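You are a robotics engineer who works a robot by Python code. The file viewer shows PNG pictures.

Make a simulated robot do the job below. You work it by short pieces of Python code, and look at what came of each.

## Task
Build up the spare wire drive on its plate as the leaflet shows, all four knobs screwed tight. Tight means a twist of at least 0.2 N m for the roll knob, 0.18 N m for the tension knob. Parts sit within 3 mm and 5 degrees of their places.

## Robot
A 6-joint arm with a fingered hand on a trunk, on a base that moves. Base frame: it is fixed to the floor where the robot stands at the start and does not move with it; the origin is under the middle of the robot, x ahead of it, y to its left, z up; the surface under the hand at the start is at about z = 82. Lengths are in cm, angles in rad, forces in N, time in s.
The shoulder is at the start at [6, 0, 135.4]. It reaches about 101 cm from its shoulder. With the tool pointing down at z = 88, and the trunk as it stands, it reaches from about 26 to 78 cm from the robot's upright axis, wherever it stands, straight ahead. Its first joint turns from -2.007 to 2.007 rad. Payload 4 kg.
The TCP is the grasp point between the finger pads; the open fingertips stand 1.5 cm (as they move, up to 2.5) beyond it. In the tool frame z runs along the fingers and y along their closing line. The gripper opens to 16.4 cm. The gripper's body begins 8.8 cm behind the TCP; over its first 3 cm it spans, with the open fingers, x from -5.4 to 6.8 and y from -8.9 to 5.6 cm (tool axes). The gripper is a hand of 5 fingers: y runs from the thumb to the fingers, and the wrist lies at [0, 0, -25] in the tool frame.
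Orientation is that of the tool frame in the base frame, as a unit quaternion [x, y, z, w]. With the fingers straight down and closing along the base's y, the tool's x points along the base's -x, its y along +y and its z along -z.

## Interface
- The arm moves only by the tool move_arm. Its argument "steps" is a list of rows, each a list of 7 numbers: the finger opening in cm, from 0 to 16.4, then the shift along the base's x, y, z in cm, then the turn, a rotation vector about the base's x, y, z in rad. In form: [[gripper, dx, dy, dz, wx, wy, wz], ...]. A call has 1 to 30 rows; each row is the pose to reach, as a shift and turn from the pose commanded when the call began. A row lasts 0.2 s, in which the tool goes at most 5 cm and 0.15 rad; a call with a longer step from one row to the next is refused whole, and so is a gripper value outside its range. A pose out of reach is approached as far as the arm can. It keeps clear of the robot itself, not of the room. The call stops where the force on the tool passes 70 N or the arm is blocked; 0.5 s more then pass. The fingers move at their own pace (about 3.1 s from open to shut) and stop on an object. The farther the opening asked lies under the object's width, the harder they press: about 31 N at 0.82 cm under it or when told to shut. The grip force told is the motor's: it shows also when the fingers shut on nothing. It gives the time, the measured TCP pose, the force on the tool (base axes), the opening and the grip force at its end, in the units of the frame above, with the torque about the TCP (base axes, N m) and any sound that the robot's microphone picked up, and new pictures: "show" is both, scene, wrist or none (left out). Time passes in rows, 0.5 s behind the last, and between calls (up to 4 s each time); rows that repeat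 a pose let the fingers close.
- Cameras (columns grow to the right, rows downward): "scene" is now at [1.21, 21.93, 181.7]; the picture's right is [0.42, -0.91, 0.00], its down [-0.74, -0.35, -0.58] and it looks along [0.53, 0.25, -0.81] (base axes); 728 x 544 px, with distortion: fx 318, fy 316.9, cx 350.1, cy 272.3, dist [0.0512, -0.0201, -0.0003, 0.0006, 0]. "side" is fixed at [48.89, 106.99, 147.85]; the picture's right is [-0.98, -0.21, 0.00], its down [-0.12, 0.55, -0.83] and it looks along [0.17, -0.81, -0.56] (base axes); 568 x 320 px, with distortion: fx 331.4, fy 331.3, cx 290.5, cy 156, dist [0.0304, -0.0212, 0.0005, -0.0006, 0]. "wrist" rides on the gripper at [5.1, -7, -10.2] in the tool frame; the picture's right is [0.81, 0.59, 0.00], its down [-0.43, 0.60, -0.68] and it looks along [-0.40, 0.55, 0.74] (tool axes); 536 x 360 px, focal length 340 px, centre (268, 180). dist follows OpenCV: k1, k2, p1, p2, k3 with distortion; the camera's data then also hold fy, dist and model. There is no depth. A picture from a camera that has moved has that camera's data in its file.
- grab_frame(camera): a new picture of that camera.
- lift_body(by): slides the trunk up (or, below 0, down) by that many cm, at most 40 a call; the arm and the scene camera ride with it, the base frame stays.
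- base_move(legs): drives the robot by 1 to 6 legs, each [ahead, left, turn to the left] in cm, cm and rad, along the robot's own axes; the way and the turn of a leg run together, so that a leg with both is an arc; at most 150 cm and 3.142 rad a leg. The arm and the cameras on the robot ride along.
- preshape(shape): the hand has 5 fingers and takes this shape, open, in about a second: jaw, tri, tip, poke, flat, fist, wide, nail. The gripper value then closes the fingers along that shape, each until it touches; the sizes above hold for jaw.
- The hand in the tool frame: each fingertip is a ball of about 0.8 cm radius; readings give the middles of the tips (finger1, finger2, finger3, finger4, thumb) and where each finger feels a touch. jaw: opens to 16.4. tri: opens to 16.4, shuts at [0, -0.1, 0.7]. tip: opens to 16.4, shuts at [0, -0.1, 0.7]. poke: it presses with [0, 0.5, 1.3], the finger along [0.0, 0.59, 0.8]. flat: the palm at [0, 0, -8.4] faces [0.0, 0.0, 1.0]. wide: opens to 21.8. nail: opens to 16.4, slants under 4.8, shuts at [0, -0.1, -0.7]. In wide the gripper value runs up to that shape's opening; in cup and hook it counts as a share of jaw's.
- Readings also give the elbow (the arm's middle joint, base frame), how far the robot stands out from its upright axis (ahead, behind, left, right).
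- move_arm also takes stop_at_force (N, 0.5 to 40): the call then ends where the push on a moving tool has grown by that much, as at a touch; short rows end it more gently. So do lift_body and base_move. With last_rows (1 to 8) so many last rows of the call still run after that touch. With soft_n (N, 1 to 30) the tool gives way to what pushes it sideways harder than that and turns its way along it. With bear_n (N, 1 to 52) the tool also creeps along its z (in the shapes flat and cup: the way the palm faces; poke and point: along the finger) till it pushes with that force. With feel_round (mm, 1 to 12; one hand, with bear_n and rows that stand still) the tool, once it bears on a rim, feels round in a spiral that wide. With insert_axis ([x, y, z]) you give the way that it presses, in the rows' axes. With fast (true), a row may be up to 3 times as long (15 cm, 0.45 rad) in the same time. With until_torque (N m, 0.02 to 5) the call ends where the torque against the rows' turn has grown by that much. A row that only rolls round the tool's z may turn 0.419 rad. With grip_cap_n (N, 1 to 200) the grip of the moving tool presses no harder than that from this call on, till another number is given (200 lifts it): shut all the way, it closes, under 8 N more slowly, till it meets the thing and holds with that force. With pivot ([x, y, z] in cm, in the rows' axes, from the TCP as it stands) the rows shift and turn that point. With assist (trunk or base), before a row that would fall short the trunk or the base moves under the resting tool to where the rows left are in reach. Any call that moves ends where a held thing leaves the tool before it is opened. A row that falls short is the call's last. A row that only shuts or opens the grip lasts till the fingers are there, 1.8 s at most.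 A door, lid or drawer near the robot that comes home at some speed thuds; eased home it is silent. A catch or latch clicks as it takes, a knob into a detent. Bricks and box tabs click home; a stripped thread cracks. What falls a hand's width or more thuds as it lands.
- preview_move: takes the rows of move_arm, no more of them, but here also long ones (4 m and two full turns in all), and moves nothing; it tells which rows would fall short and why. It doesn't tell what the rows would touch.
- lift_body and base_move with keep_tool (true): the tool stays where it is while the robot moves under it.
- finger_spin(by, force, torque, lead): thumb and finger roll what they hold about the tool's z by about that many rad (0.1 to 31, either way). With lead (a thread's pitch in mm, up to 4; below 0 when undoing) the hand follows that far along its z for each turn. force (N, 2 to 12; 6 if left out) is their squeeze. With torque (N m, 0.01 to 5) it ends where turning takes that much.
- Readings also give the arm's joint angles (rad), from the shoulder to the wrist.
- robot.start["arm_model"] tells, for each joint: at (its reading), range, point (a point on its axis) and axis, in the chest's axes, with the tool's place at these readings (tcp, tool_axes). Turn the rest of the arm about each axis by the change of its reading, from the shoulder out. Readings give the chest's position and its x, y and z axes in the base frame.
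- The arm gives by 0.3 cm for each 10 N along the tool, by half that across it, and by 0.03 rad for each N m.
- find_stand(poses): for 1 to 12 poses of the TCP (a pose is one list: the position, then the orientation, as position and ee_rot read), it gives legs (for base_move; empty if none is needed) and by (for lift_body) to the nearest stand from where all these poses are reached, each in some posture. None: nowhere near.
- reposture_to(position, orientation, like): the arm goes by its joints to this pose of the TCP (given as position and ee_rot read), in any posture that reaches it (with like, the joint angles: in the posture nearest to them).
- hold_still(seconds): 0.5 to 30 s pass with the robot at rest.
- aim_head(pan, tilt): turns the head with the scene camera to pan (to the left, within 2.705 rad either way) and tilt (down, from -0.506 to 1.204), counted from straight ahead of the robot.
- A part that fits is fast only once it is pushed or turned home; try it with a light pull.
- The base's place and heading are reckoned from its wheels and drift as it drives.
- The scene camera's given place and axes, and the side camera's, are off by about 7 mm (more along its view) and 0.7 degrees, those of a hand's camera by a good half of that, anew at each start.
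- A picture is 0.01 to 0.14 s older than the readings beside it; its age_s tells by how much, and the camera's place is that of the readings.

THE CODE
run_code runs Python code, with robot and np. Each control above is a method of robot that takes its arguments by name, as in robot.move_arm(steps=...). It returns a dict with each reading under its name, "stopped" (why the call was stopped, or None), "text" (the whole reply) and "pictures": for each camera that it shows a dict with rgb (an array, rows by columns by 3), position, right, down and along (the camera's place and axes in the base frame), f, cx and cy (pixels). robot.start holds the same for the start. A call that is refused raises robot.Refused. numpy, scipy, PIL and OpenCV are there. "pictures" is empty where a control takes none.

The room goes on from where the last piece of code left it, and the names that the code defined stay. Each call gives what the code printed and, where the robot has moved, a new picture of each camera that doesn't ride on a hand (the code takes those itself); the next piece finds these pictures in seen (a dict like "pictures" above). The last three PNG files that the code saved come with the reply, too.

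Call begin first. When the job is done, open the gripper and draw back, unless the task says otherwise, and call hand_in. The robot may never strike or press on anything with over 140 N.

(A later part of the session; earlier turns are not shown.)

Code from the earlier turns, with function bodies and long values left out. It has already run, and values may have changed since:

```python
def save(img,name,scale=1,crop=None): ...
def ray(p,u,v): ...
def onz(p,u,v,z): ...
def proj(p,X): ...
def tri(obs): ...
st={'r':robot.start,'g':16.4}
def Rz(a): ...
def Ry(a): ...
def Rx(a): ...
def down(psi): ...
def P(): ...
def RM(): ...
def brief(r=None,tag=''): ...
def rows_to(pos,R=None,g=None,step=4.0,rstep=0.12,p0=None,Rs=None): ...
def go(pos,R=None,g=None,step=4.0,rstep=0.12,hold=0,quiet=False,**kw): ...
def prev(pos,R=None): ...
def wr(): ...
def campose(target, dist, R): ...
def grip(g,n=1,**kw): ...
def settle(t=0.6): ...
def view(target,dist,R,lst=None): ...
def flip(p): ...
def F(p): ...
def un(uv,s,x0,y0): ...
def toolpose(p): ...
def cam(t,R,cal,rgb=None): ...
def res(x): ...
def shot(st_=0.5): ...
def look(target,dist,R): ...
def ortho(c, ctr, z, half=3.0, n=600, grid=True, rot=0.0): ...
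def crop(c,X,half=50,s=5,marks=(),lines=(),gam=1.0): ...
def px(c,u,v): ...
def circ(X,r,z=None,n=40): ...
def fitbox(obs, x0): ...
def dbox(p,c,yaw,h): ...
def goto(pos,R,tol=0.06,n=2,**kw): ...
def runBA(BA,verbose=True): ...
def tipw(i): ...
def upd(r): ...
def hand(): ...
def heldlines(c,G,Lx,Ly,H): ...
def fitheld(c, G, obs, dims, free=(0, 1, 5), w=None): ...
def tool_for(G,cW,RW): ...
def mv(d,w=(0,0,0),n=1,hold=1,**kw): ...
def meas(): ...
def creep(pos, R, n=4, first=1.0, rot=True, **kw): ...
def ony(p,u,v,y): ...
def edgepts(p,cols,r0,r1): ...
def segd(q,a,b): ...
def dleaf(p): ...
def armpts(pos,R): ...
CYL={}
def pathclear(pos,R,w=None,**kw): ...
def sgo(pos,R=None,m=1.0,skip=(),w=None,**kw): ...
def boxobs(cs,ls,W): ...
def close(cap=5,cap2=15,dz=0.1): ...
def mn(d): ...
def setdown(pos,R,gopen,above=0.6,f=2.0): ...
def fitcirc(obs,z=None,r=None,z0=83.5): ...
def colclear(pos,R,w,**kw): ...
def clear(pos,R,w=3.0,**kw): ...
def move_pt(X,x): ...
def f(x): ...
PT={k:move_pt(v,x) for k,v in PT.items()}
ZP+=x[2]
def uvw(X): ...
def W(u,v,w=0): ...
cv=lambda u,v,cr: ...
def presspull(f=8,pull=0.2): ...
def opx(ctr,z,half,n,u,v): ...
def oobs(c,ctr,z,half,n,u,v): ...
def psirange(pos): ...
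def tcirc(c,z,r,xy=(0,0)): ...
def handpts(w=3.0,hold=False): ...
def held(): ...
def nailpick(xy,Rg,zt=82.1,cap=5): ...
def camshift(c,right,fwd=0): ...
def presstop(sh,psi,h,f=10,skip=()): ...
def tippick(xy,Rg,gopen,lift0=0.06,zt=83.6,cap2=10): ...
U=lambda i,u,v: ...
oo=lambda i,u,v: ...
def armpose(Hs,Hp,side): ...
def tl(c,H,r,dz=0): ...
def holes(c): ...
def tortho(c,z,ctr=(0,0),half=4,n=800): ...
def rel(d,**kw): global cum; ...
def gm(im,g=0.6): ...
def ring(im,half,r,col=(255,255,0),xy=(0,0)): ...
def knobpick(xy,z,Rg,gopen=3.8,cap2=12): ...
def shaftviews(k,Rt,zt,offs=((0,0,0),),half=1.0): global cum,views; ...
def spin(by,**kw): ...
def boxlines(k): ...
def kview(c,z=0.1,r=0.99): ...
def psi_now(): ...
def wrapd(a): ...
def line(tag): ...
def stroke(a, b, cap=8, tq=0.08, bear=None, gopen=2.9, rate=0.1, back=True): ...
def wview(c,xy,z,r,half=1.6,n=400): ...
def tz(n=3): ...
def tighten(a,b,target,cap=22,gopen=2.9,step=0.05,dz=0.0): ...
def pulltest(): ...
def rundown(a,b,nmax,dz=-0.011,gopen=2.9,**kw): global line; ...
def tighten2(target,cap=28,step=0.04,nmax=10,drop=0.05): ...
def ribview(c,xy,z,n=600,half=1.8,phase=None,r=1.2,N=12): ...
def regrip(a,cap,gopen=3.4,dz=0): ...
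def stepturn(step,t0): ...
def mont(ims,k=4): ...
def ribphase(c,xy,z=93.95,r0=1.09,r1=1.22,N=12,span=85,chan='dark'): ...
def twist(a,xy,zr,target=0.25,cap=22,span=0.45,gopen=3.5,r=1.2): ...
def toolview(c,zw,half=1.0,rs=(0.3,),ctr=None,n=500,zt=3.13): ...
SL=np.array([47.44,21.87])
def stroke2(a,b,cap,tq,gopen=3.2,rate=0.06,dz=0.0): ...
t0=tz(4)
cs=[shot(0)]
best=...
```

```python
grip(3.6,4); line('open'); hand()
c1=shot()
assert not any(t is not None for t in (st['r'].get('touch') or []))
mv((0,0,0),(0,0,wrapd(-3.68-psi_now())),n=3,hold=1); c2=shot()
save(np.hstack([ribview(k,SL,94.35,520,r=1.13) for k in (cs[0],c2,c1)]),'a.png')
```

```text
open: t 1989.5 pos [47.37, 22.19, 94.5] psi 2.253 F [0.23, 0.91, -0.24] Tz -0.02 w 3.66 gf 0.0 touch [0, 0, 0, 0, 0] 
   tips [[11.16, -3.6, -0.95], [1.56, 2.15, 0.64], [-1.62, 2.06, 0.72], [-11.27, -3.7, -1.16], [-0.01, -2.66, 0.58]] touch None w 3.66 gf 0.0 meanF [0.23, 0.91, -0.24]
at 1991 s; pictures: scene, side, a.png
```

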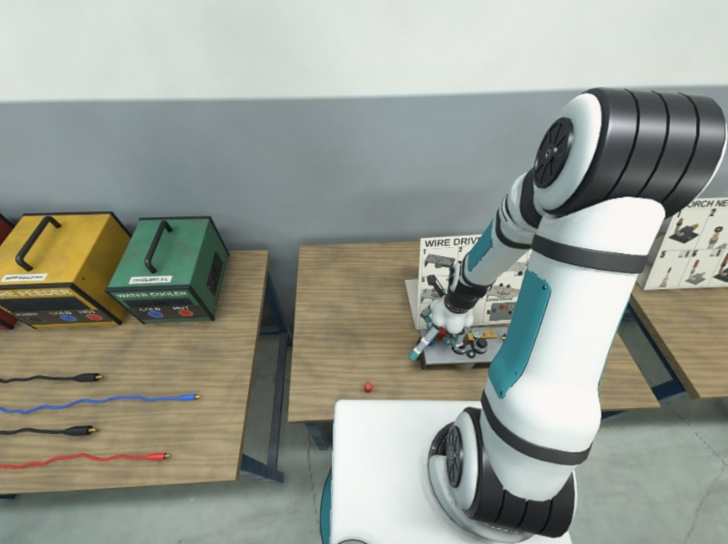

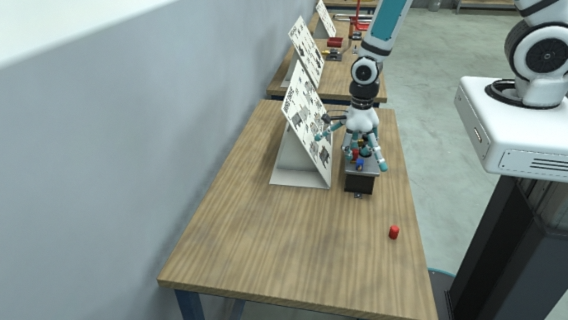

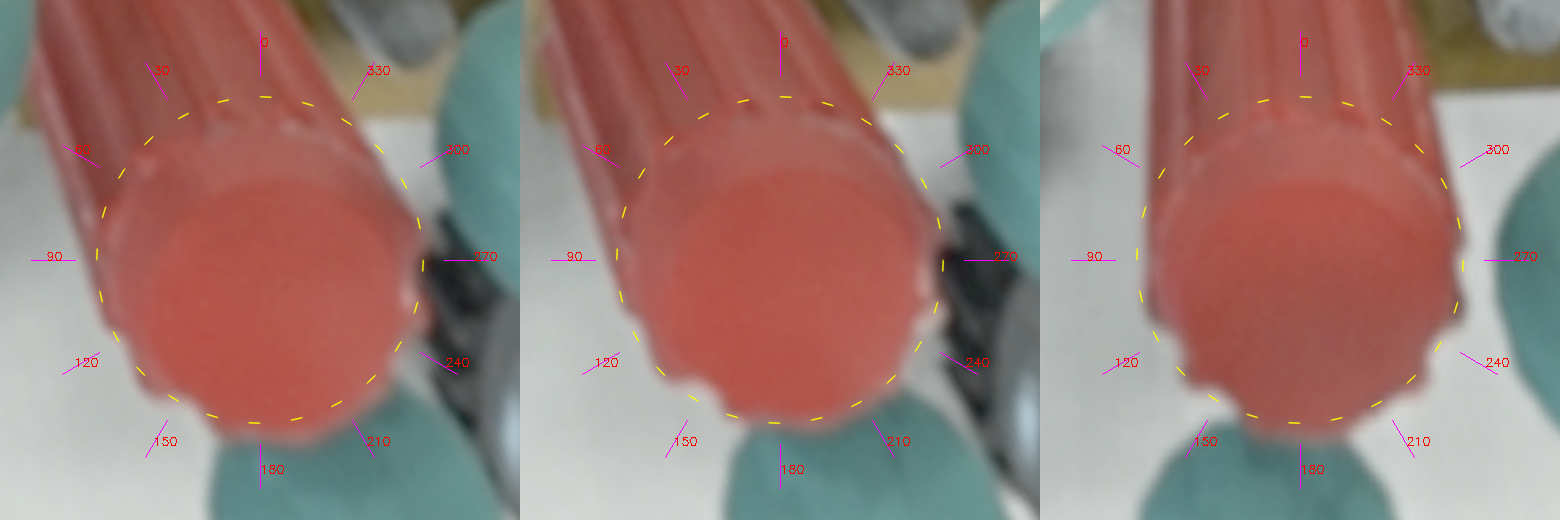

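```python
r=mv((0,0,3.0),n=6,hold=0,stop_at_force=5); line('up')
CYL['tL']=(np.r_[SL,ZP+4.25],1.15)
grip(5.0,1)
vs=[]
for psi in (-4.05,-2.5,-0.9):
    sgo(np.r_[SL,97.6],down(psi),step=1,m=0.5); vs.append(shot())
print([k['tcp'] for k in vs])
save(np.vstack([np.hstack([wview(k,SL,94.39,0.86,1.6,500) for k in vs]),np.hstack([wview(k,SL,91.19,1.13,2.6,500) for k in vs])]),'a.png')
```

```text
up: t 1993.2 pos [47.44, 21.98, 97.32] psi 2.601 F [0.4, 1.7, 0.2] Tz -0.02 w 3.66 gf 0.1 touch [0, 0, 0, 0, 0] 
[array([47.503, 21.783, 97.574]), array([47.453, 21.963, 97.699]), array([47.385, 21.735, 97.682])]
at 2003 s; pictures: scene, side, a.png
```

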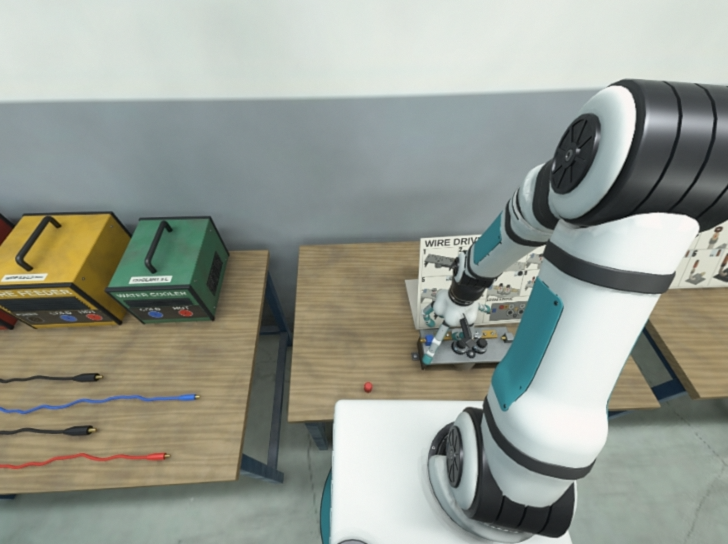

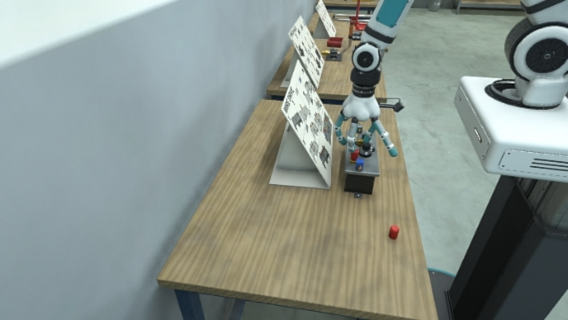

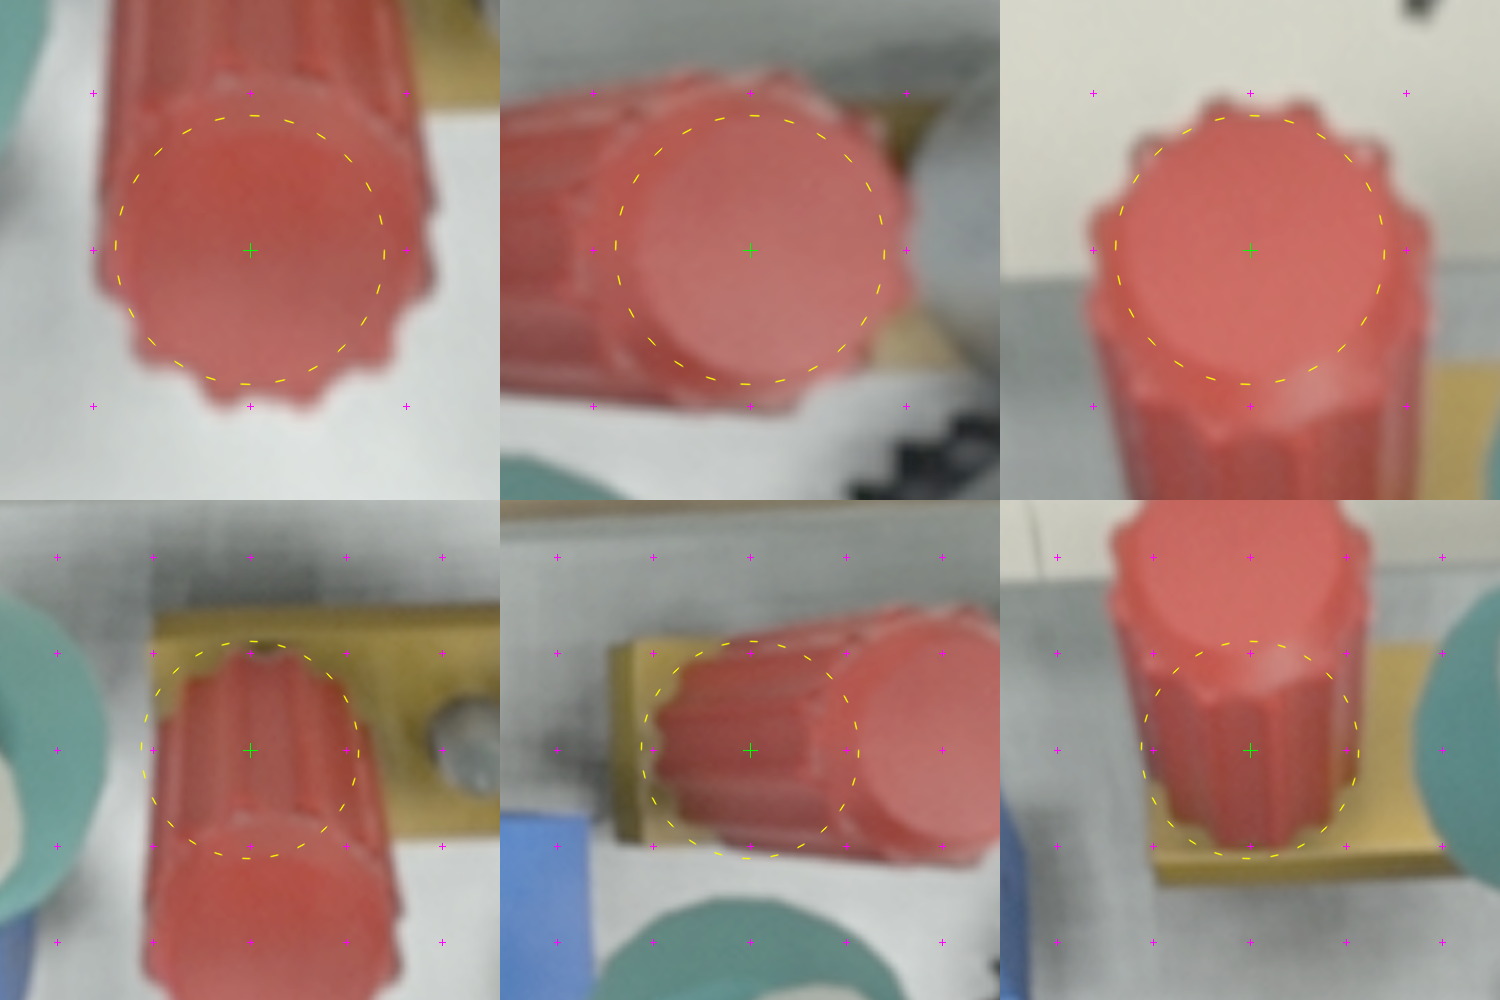

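```python
CYL['tL']=(np.r_[SL,ZP+4.0],1.15)
grip(4.0,1)
sgo(np.array([46.5,24,101.]),down(-0.9),m=0.5)
sgo(np.array([45,40,100.]),down(-0.9))
r=upd(robot.lift_body(by=6)); brief(); print(r['chest position'])
for z in (95,90,88.7,85.2): print(clear(np.array([35.2,42.2,z]),down(-0.9),4.0,skip=('red2',)))
sgo(np.array([42,44,96.]),down(-0.9))
sgo(np.array([35.3,41.8,88.7]),down(-0.9))
c=shot(); save(c['rgb'],'a.png',2); save(wview(c,(35.2,42.2),85.35,0.86,2,800),'b.png')
for psi in np.arange(-4.9,0.91,0.15):
    pos=np.r_[PT['stR'][:2],ZP+3.95]
    print(f'  {psi:.2f}',clear(pos,down(psi),1.9,hold=True,lim=0.8,skip=('stR','tubeR')),clear(pos,down(psi),3.1,hold=True,lim=0.8,skip=('stR','tubeR','prR')))
```

```text
t 2008.0 pos [45.06, 40.18, 105.98] ypr [-0.9    0.004  0.   ] F [1.0, 0.7, -0.1] T [0.0, 0.03, -0.01] w 4.0 gf 0.0 stop None
[7.47, 28.21, 134.49]
{'NEAR': np.float64(-0.5)}
{'plate': 3.8}
{'plate': 3.8}
{'plate': 3.8}
  -4.90 {} {}
  -4.75 {} {'outlet': 0.6}
  -4.60 {'outlet': 0.7} {'outlet': 0.4}
  -4.45 {'hexL': 0.5, 'outlet': 0.6, 'prL': 0.6} {'outlet': 0.2, 'hexL': 0.5, 'prL': 0.6}
  -4.30 {'hexL': 0.3, 'guide': 0.4, 'outlet': 0.4, 'prL': 0.6} {'outlet': 0.1, 'hexL': 0.3, 'guide': 0.4, 'prL': 0.6}
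  -4.15 {'kL': -0.1, 'guide': 0.2, 'outlet': 0.3, 'rollL': 0.6, 'prL': 0.7} {'kL': -0.1, 'outlet': 0.0, 'guide': 0.2, 'rollL': 0.6, 'prL': 0.7}
  -4.00 {'kL': -0.5, 'guide': 0.1, 'outlet': 0.3, 'shL': 0.4, 'rollL': 0.6} {'kL': -0.5, 'outlet': 0.0, 'guide': 0.1, 'shL': 0.4, 'rollL': 0.6}
  -3.85 {'kL': 0.2, 'outlet': 0.3, 'rollL': 0.6} {'outlet': 0.0, 'kL': 0.2, 'rollL': 0.6}
  -3.70 {'outlet': 0.3} {'outlet': 0.1}
  -3.55 {'outlet': 0.5} {'outlet': 0.4}
  -3.40 {'outlet': 0.7} {'outlet': 0.5}
  -3.25 {'outlet': 0.6} {'outlet': 0.3}
  -3.10 {'outlet': 0.5} {'outlet': 0.1}
  -2.95 {'outlet': 0.4} {'outlet': 0.1}
  -2.80 {'outlet': 0.3} {'outlet': 0.0}
  -2.65 {'outlet': 0.3} {'outlet': 0.0}
  -2.50 {'outlet': 0.3} {'outlet': 0.1}
  -2.35 {'outlet': 0.4} {'outlet': 0.3}
  -2.20 {'outlet': 0.6} {'outlet': 0.5}
  -2.05 {'prL': 0.8} {'prL': 0.8}
  -1.90 {'hexL': 0.4, 'prL': 0.6} {'hexL': 0.4, 'prL': 0.6}
  -1.75 {'guide': 0.4, 'hexL': 0.4, 'prL': 0.6, 'kL': 0.7} {'guide': 0.4, 'hexL': 0.4, 'prL': 0.6, 'kL': 0.7}
  -1.60 {'kL': -0.3, 'guide': 0.1, 'rollL': 0.6, 'shL': 0.6} {'kL': -0.3, 'guide': 0.1, 'rollL': 0.6, 'shL': 0.6}
  -1.45 {'kL': -0.5, 'guide': 0.3, 'shL': 0.5, 'rollL': 0.6} {'kL': -0.5, 'guide': 0.3, 'shL': 0.5, 'rollL': 0.6}
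  -1.30 {'kL': 0.5, 'rollL': 0.8} {'kL': 0.5, 'rollL': 0.8}
  -1.15 {} {}
  -1.00 {} {'outlet': 0.7}
  -0.85 {'outlet': 0.7} {'outlet': 0.4}
  -0.70 {'outlet': 0.6} {'outlet': 0.2}
  -0.55 {'outlet': 0.4} {'outlet': 0.1}
  -0.40 {'outlet': 0.4} {'outlet': 0.0}
  -0.25 {'outlet': 0.3} {'outlet': 0.0}
  -0.10 {'outlet': 0.3} {'outlet': 0.0}
  0.05 {'outlet': 0.3} {'outlet': 0.1}
  0.20 {'outlet': 0.5} {'outlet': 0.3}
  0.35 {'outlet': 0.6} {'outlet': 0.6}
  0.50 {} {}
  0.65 {} {}
  0.80 {} {}
at 2011 s; pictures: scene, side, a.png, b.png
```

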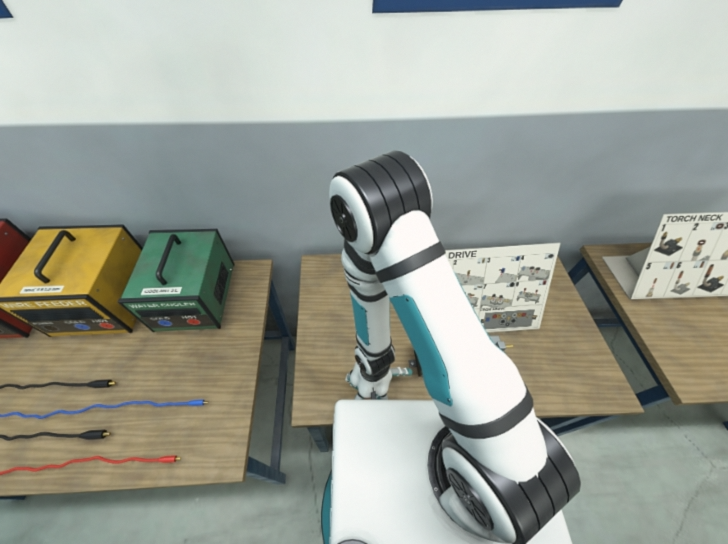

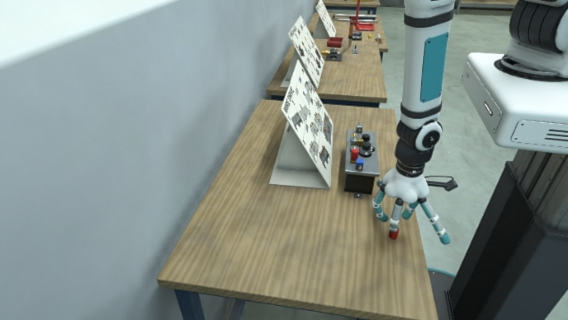

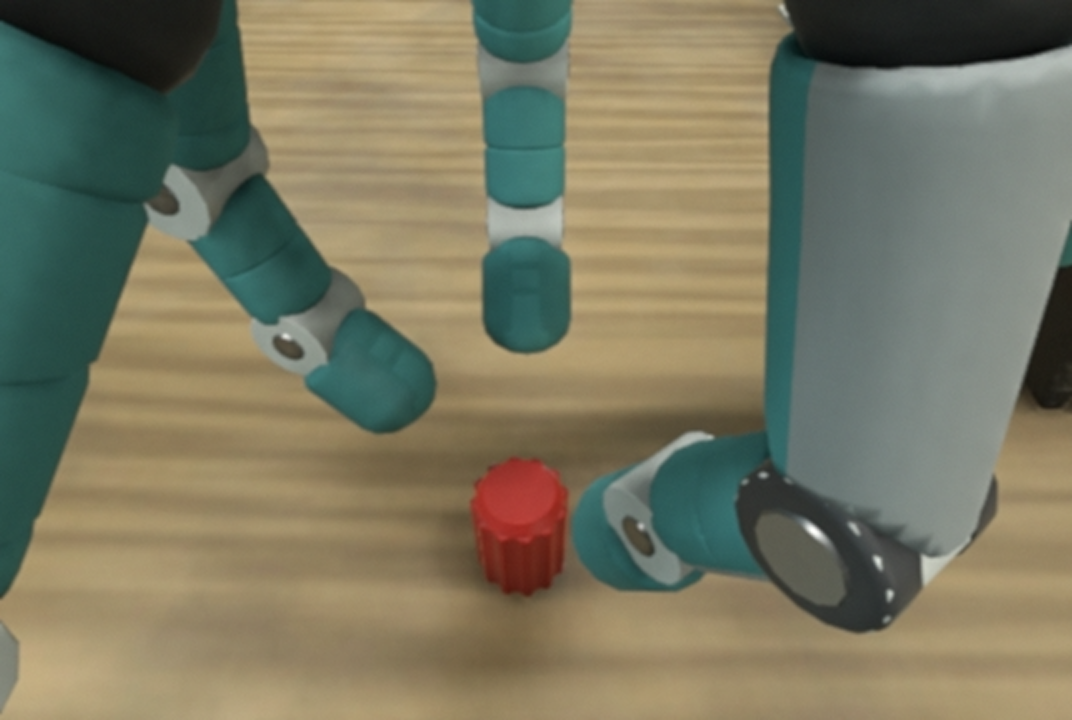

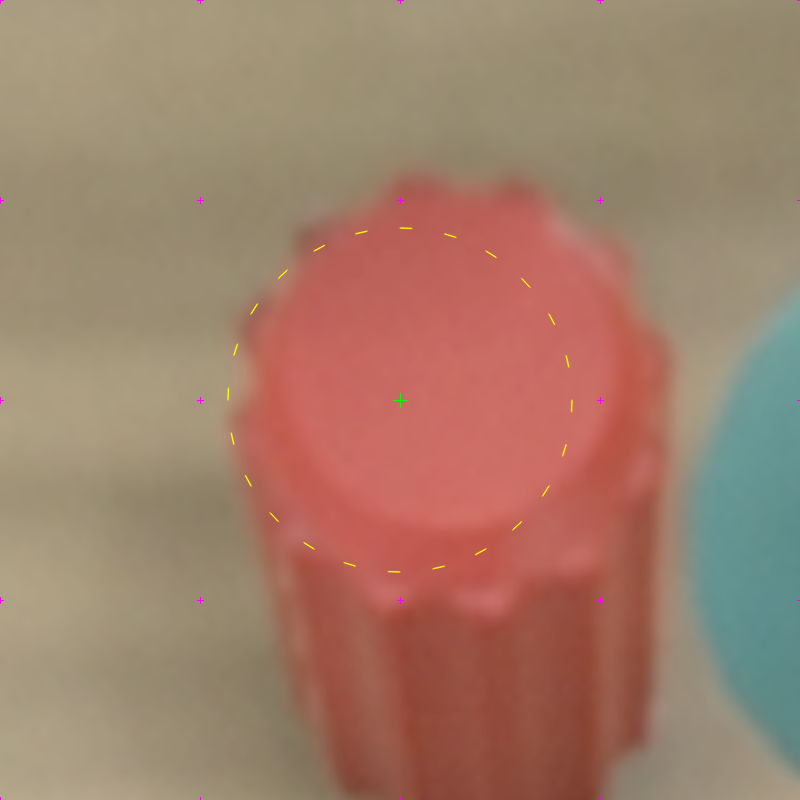

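```python
cs=knobpick((35.41,41.95),85.25,down(-0.9),gopen=3.6)
zk=cs[1]['tcp'][2]-85.35; print(zk, cs[1]['tcp'], cs[1]['R'][:,2])
CYL.pop('red2')
Rt=down(-2.3)
sgo(np.array([40,44,92.]),down(-0.9),step=2); held()
sgo(np.array([45,42,101.]),down(-1.2),step=2); held()
sgo(np.array([46,26,102.5]),down(-1.8),step=2); held()
sgo(np.r_[PT['stR'][:2],102.],Rt,step=2); held()
creep(np.r_[PT['stR'][:2],98.3],Rt,n=4)
c=shot(); cs.append(c)
save(np.hstack([kview(k,-0.12,0.86) for k in cs]),'a.png')
save(np.hstack([toolview(c,92.25),toolview(c,91.19,1,(0.43,)),toolview(c,91.19,2.5,(1.1,))]),'b.png'); print(c['tcp']); save(c['rgb'],'c.png',2)
```

```text
creep end err [0.079 0.123 0.068] rot mrad [-2.938  4.939  0.07 ] F [-0.6, 0.2, 0.0]
   tips [[11.2, -3.64, -1.02], [1.5, 2.15, 0.72], [-1.51, 2.08, 0.69], [-11.33, -3.61, -1.06], [0.05, -2.62, 0.74]] touch None w 3.62 gf 0.1 meanF None
 t 2019.2 pos [35.49, 42.03, 85.24] ypr [-0.9    0.001 -0.007] F [-0.6, 0.4, -0.5] T [-0.01, 0.01, 0.01] w 1.93 gf 4.7 stop None
   tips [[9.55, -3.13, 0.17], [0.95, 1.4, 0.53], [-1.05, 1.45, 0.72], [-9.42, -2.92, 0.32], [0.01, -1.71, 0.55]] touch [None, [0.68, 0.86, 0.59], [-0.82, 0.85, 0.69], None, [-0.08, -1.1, 0.68]] w 1.93 gf 4.7 meanF [0.0, -0.07, 0.17]
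 t 2020.3 pos [35.49, 42.03, 85.24] ypr [-0.9    0.001 -0.007] F [-0.2, 0.4, -0.6] T [-0.04, 0.0, 0.02] w 1.88 gf 12.3 stop None
   tips [[8.91, -2.88, 0.53], [0.87, 1.37, 0.58], [-1.12, 1.3, 0.56], [-8.95, -2.9, 0.43], [0.01, -1.57, 0.63]] touch [None, [0.58, 0.91, 0.61], [-0.81, 0.85, 0.58], None, [0.0, -1.12, 0.61]] w 1.88 gf 12.3 meanF [-0.06, -0.05, -0.25]
 t 2022.3 pos [35.39, 42.14, 86.97] ypr [-0.9    0.001 -0.007] F [-0.1, -0.3, 0.3] T [0.02, -0.01, -0.01] w 1.95 gf 9.0 stop None
   tips [[8.91, -2.88, 0.53], [0.95, 1.32, 0.59], [-0.99, 1.39, 0.56], [-8.92, -2.95, 0.46], [-0.02, -1.73, 0.49]] touch [None, [0.68, 1.03, 0.58], [-0.81, 0.77, 0.51], None, [0.03, -1.1, 0.56]] w 1.95 gf 9.0 meanF [0.4, 0.42, -0.01]
-0.031765836331885566 [35.479 42.058 85.318] [-0.005 -0.003 -1.   ]
creep end err [ 0.065 -0.089 -0.025] rot mrad [ 3.004 -2.911  4.956] F [0.8, 0.1, 1.0]
[48.172  7.029 98.275]
at 2035 s; pictures: scene, side, a.png, b.png, c.png
```

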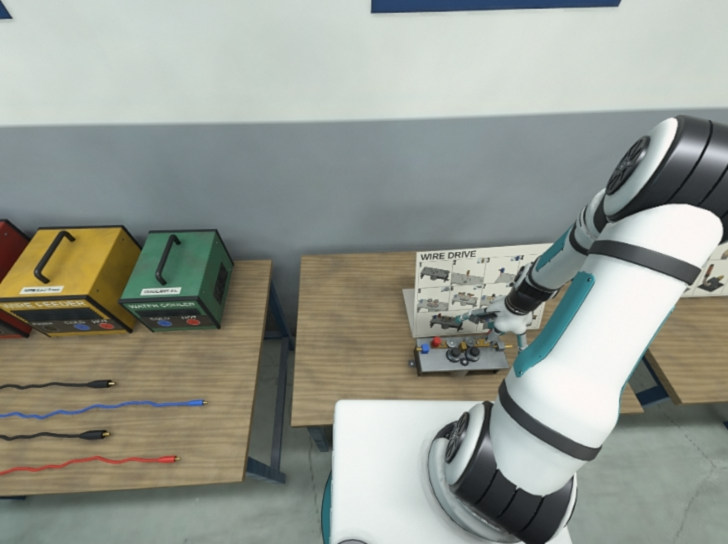

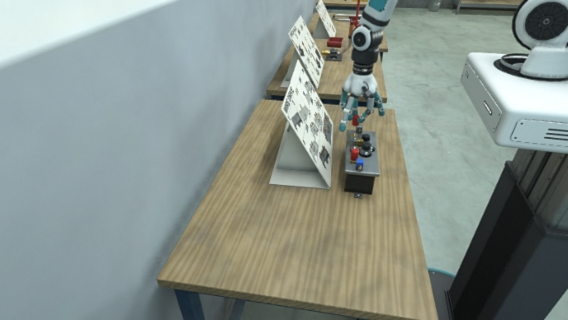

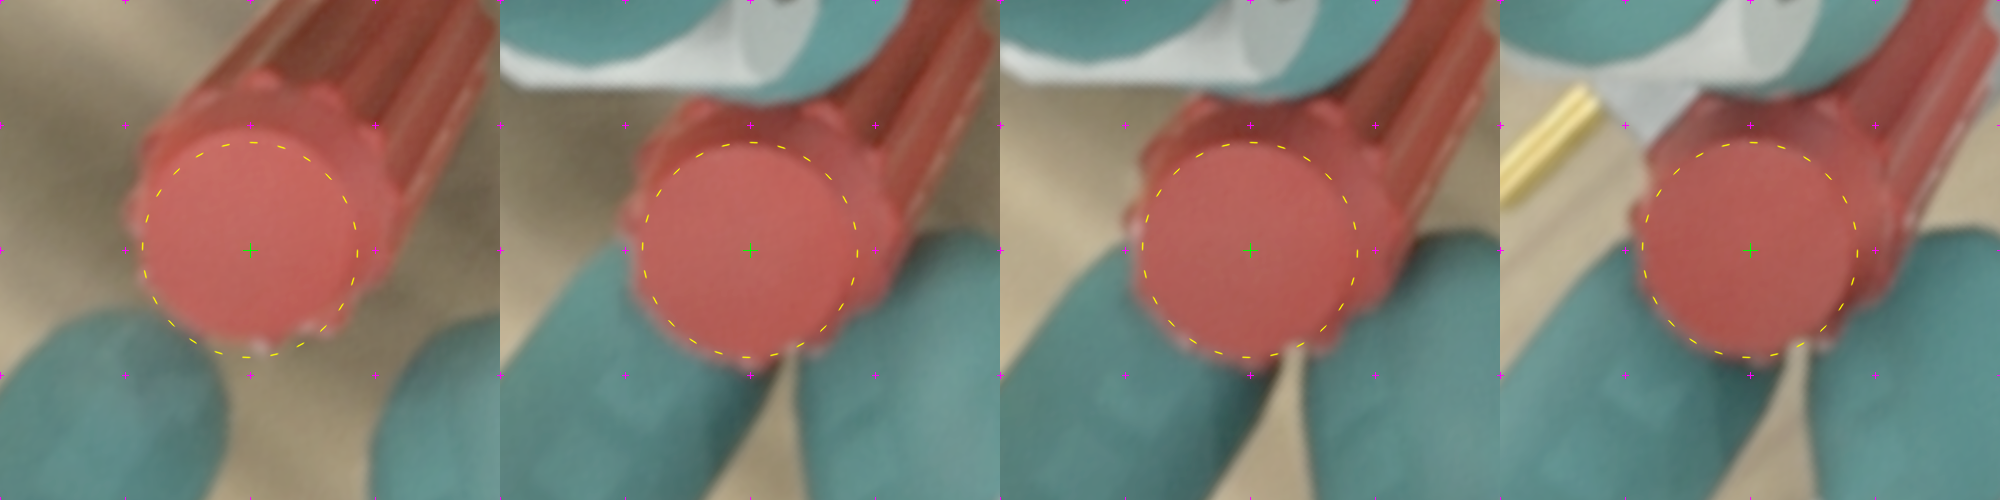

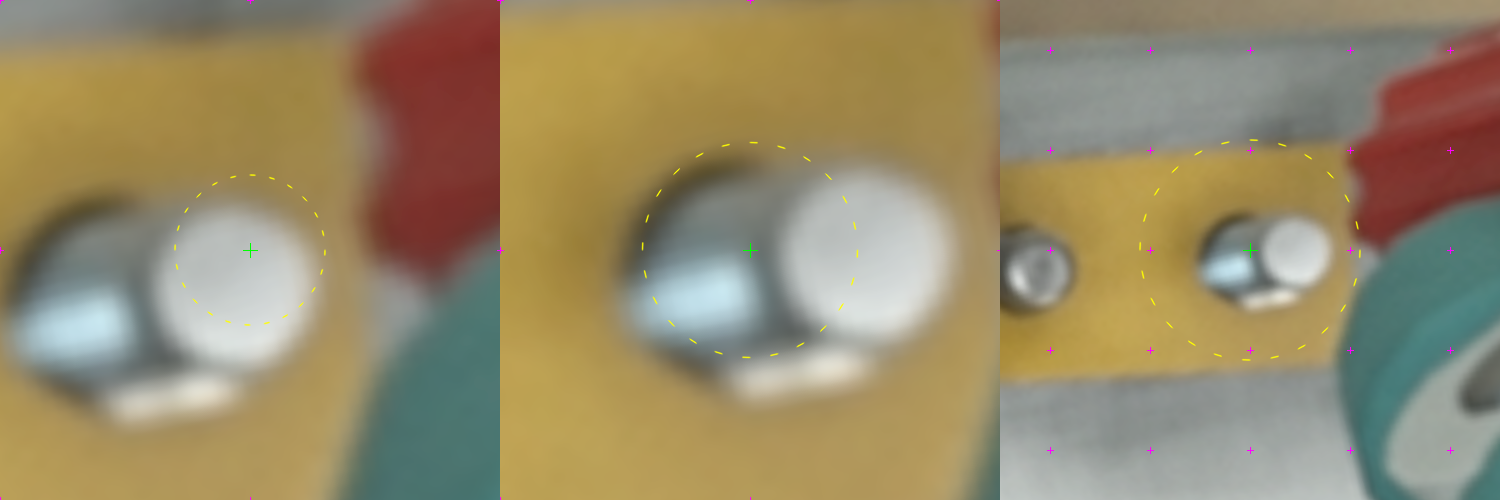

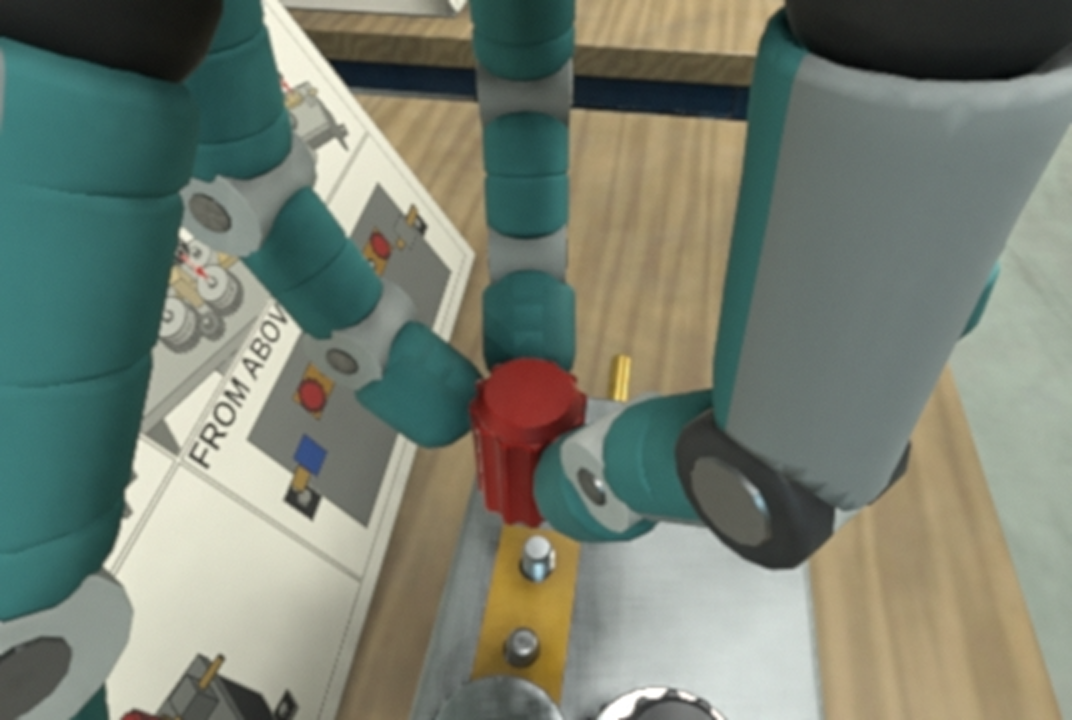

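```python
save(np.hstack([ring(gm(tortho(k,2.9,(0,0),1.8,500)),1.8,1.13) for k in (cs[0],cs[1],cs[3])]),'a.png')
```

```text
at 2035 s; pictures: a.png
```

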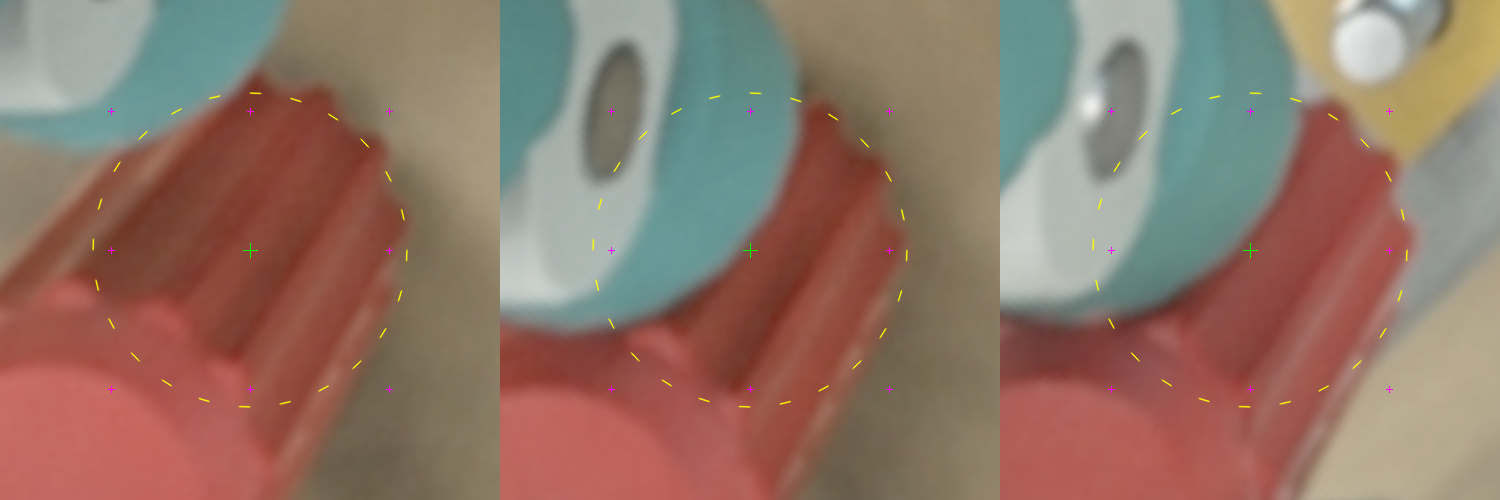

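```python
rel((-0.16,0.03,0))
c=shot(); save(np.hstack([toolview(c,92.25),toolview(c,91.19,1,(0.43,))]),'b.png'); print(c['tcp'])
rel((0,0,-2.5),stop_at_force=3); print(P())
r=mv((0,0,-1.4),n=17,hold=0,stop_at_force=2.5); line('touch'); print(P()[2]-3.18-91.19)
c=shot()
save(np.hstack([toolview(c,91.19,2.5,(1.1,)),kview(c,-0.12,0.86)]),'a.png')
```

```text
[48.049  7.007 98.318]
[48.03  7.17 95.92]
   >> stopped in row 11: the force on the tool changed by as much as was asked; the commanded pose now lies on the row's line, as far along as the tool got
touch: t 2040.5 pos [48.09, 7.11, 95.17] psi -2.295 F [2.6, 0.7, -1.8] Tz -0.01 w 1.8 gf 9.3 touch [0, 1, 1, 0, 1] STOP
0.7999999999999972
at 2041 s; pictures: scene, side, b.png, a.png
```

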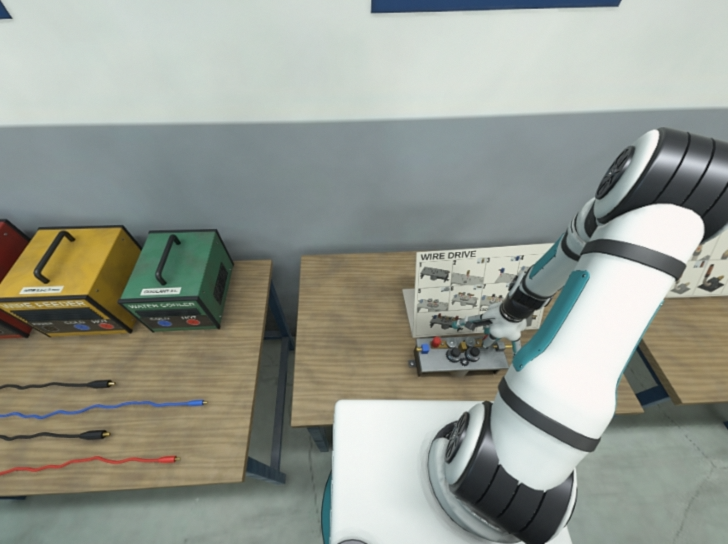

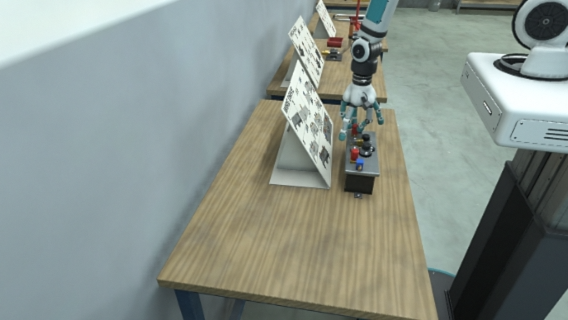

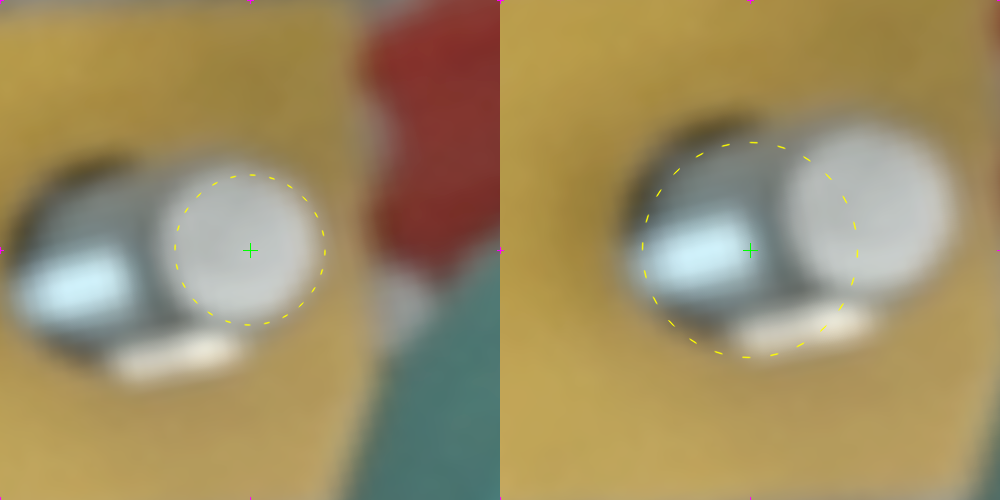

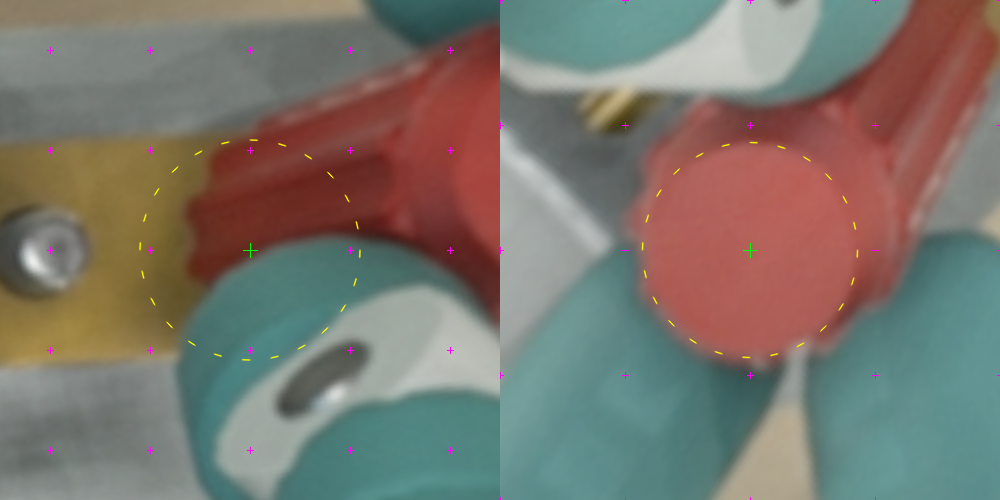

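```python
r=mv((0,0,0),n=1,hold=8,bear_n=3); line('bear'); print(P()[2]-3.18-91.19)
assert P()[2]-3.18-91.19<0.75
r=mv((0,0,0),(0,0,-1.2),n=13,hold=0,bear_n=3,until_torque=0.15); line('turn'); print(P()[2]-3.18-91.19); hand()
mv((0,0,0.12),hold=2); line('ease')
r=mv((0,0,0.2),n=4,hold=4); line('pull')
r=mv((0,0,-0.2),n=2,hold=2); line('back')
c=shot()
save(np.hstack([toolview(c,91.19,2.5,(1.1,)),kview(c,-0.12,0.86)]),'a.png'); save(c['rgb'],'c.png',2)
```

```text
bear: t 2043.0 pos [47.89, 7.09, 94.96] psi -2.295 F [1.84, 0.8, 2.18] Tz -0.01 w 1.88 gf 12.6 touch [0, 1, 1, 0, 1] 
0.5899999999999892
turn: t 2046.0 pos [47.87, 7.09, 94.93] psi 2.786 F [2.2, 1.8, 1.8] Tz 0.03 w 1.93 gf 12.4 touch [0, 1, 1, 0, 1] 
0.5600000000000023
   tips [[8.91, -2.88, 0.53], [1.03, 1.28, 0.6], [-0.95, 1.24, 0.59], [-8.92, -2.85, 0.63], [0.0, -1.61, 0.61]] touch [None, [0.7, 0.88, 0.58], [-0.74, 0.86, 0.57], None, [-0.03, -1.07, 0.51]] w 1.93 gf 12.4 meanF None
ease: t 2046.7 pos [47.89, 7.08, 94.94] psi 2.788 F [1.83, -0.02, 0.84] Tz 0.02 w 1.99 gf 11.5 touch [0, 1, 1, 0, 1] 
pull: t 2048.5 pos [47.91, 7.08, 94.98] psi 2.788 F [1.05, 0.58, -2.74] Tz 0.01 w 1.99 gf 11.9 touch [0, 1, 1, 0, 1] 
back: t 2049.4 pos [47.9, 7.08, 94.94] psi 2.788 F [2.71, 0.7, 0.92] Tz 0.03 w 1.94 gf 12.1 touch [0, 1, 1, 0, 1]
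at 2050 s; pictures: scene, side, a.png, c.png
```

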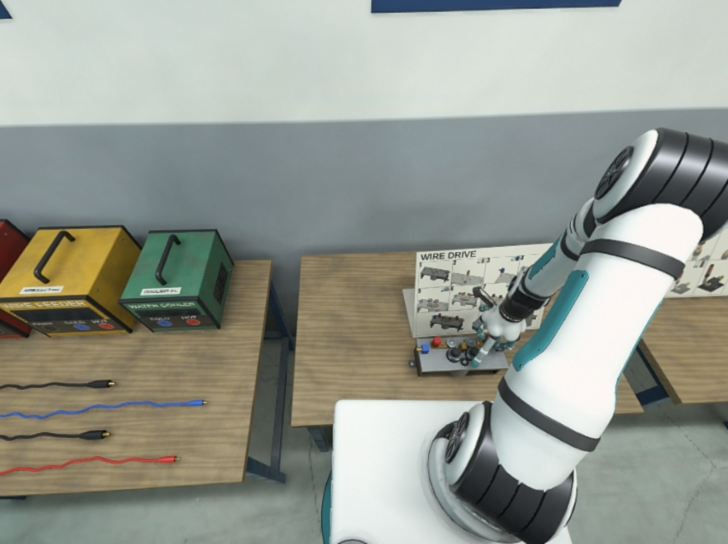

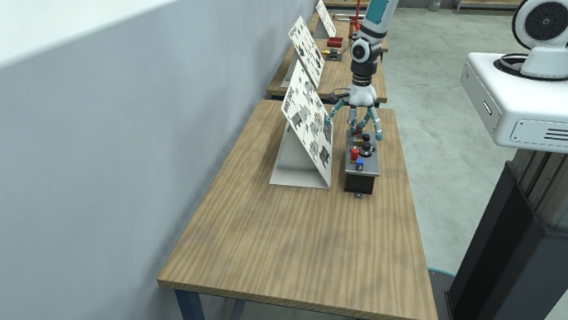

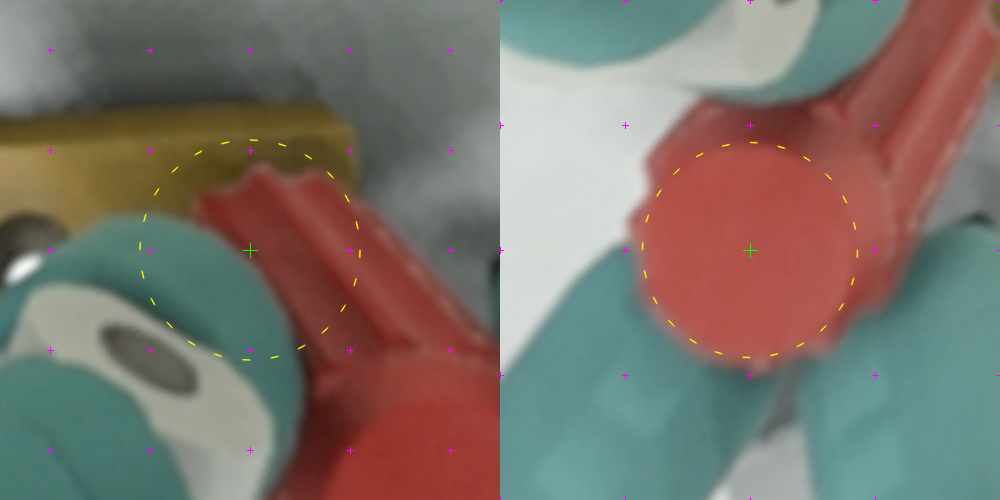

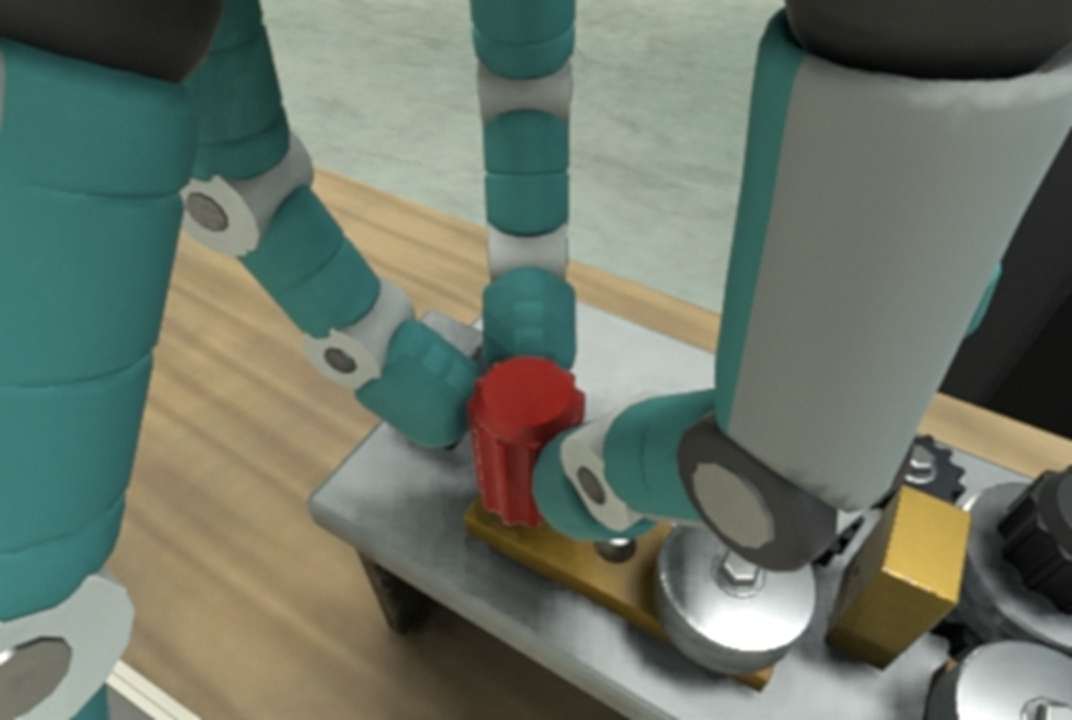

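```python
SR=np.array([48.03,7.12])
def ret(a,lift=0.45,d=(0,0,0)):
    dp=wrapd(a-psi_now()); n=max(1,int(np.ceil(abs(dp)/0.2))); g=float(st['g'])
    rows=[[g,0,0,lift,0,0,0]]*2+[[g,d[0],d[1],lift,0,0,float(dp*(i+1)/n)] for i in range(n)]
    rows+=[rows[-1],[g,d[0],d[1],float(d[2]),0,0,float(dp)]]
    r=upd(robot.move_arm(steps=rows)); assert not r['stopped'] and 'heard' not in r['text']
def rundown3(a,b,nmax,dz,tq=0.1,cap=8,gopen=3.0,d0=(0,0)):
    for i in range(nmax):
        grip(gopen,2); assert not any(t is not None for t in (st['r'].get('touch') or [])),'touching'
        ret(a,d=(d0[0],d0[1],dz) if i==0 else (0,0,dz))
        grip(0,4,grip_cap_n=cap); held()
        r=mv((0,0,0),(0,0,b-a),n=int(np.ceil(abs(b-a)/0.1)),hold=0,until_torque=tq)
        assert 'heard' not in r['text'], r['text']
        print(i,r['position'],r['force'],r['wrist_torque'][2],[int(t is not None) for t in (r.get('touch') or [None]*5)],end=' | ' if i%2==0 else '\n')
        if r['stopped']: print(); line('end'); return False
    print(); return True
ok=rundown3(-2.22,-3.52,10,-0.025,d0=(0.09,0.02))
c=shot(); print(c['tcp'])
save(np.hstack([kview(c,-0.1,0.86),toolview(c,91.19,2.5,(1.1,))]),'a.png')
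```

```text
0 [48.01, 7.16, 94.85] [0.5, 0.2, -0.3] 0.03 [0, 1, 1, 0, 1] | 1 [48.01, 7.21, 94.84] [-0.3, 0.3, 0.9] 0.06 [0, 1, 1, 0, 1]
2 [48.04, 7.09, 94.86] [0.3, 0.5, -2.9] 0.02 [0, 1, 1, 0, 1] | 3 [48.0, 7.17, 94.86] [2.5, 0.4, -0.8] 0.04 [0, 1, 1, 0, 1]
4 [48.04, 7.12, 94.7] [1.6, -3.2, -0.6] -0.01 [0, 1, 1, 0, 1] | 5 [47.99, 7.0, 94.83] [0.3, -0.5, 0.6] 0.02 [0, 1, 1, 0, 1]
6 [47.96, 7.05, 94.82] [1.5, 1.6, -0.3] 0.06 [0, 1, 1, 0, 1] | 7 [48.01, 7.13, 94.57] [-0.4, -3.0, -0.7] 0.05 [0, 1, 1, 0, 1]
8 [48.07, 7.13, 94.65] [3.8, 1.1, -0.3] -0.02 [0, 1, 1, 0, 1] | 9 [48.02, 7.08, 94.71] [0.9, 0.5, 0.8] 0.0 [0, 1, 1, 0, 1]

[48.019  7.132 94.719]
at 2144 s; pictures: scene, side, a.png
```

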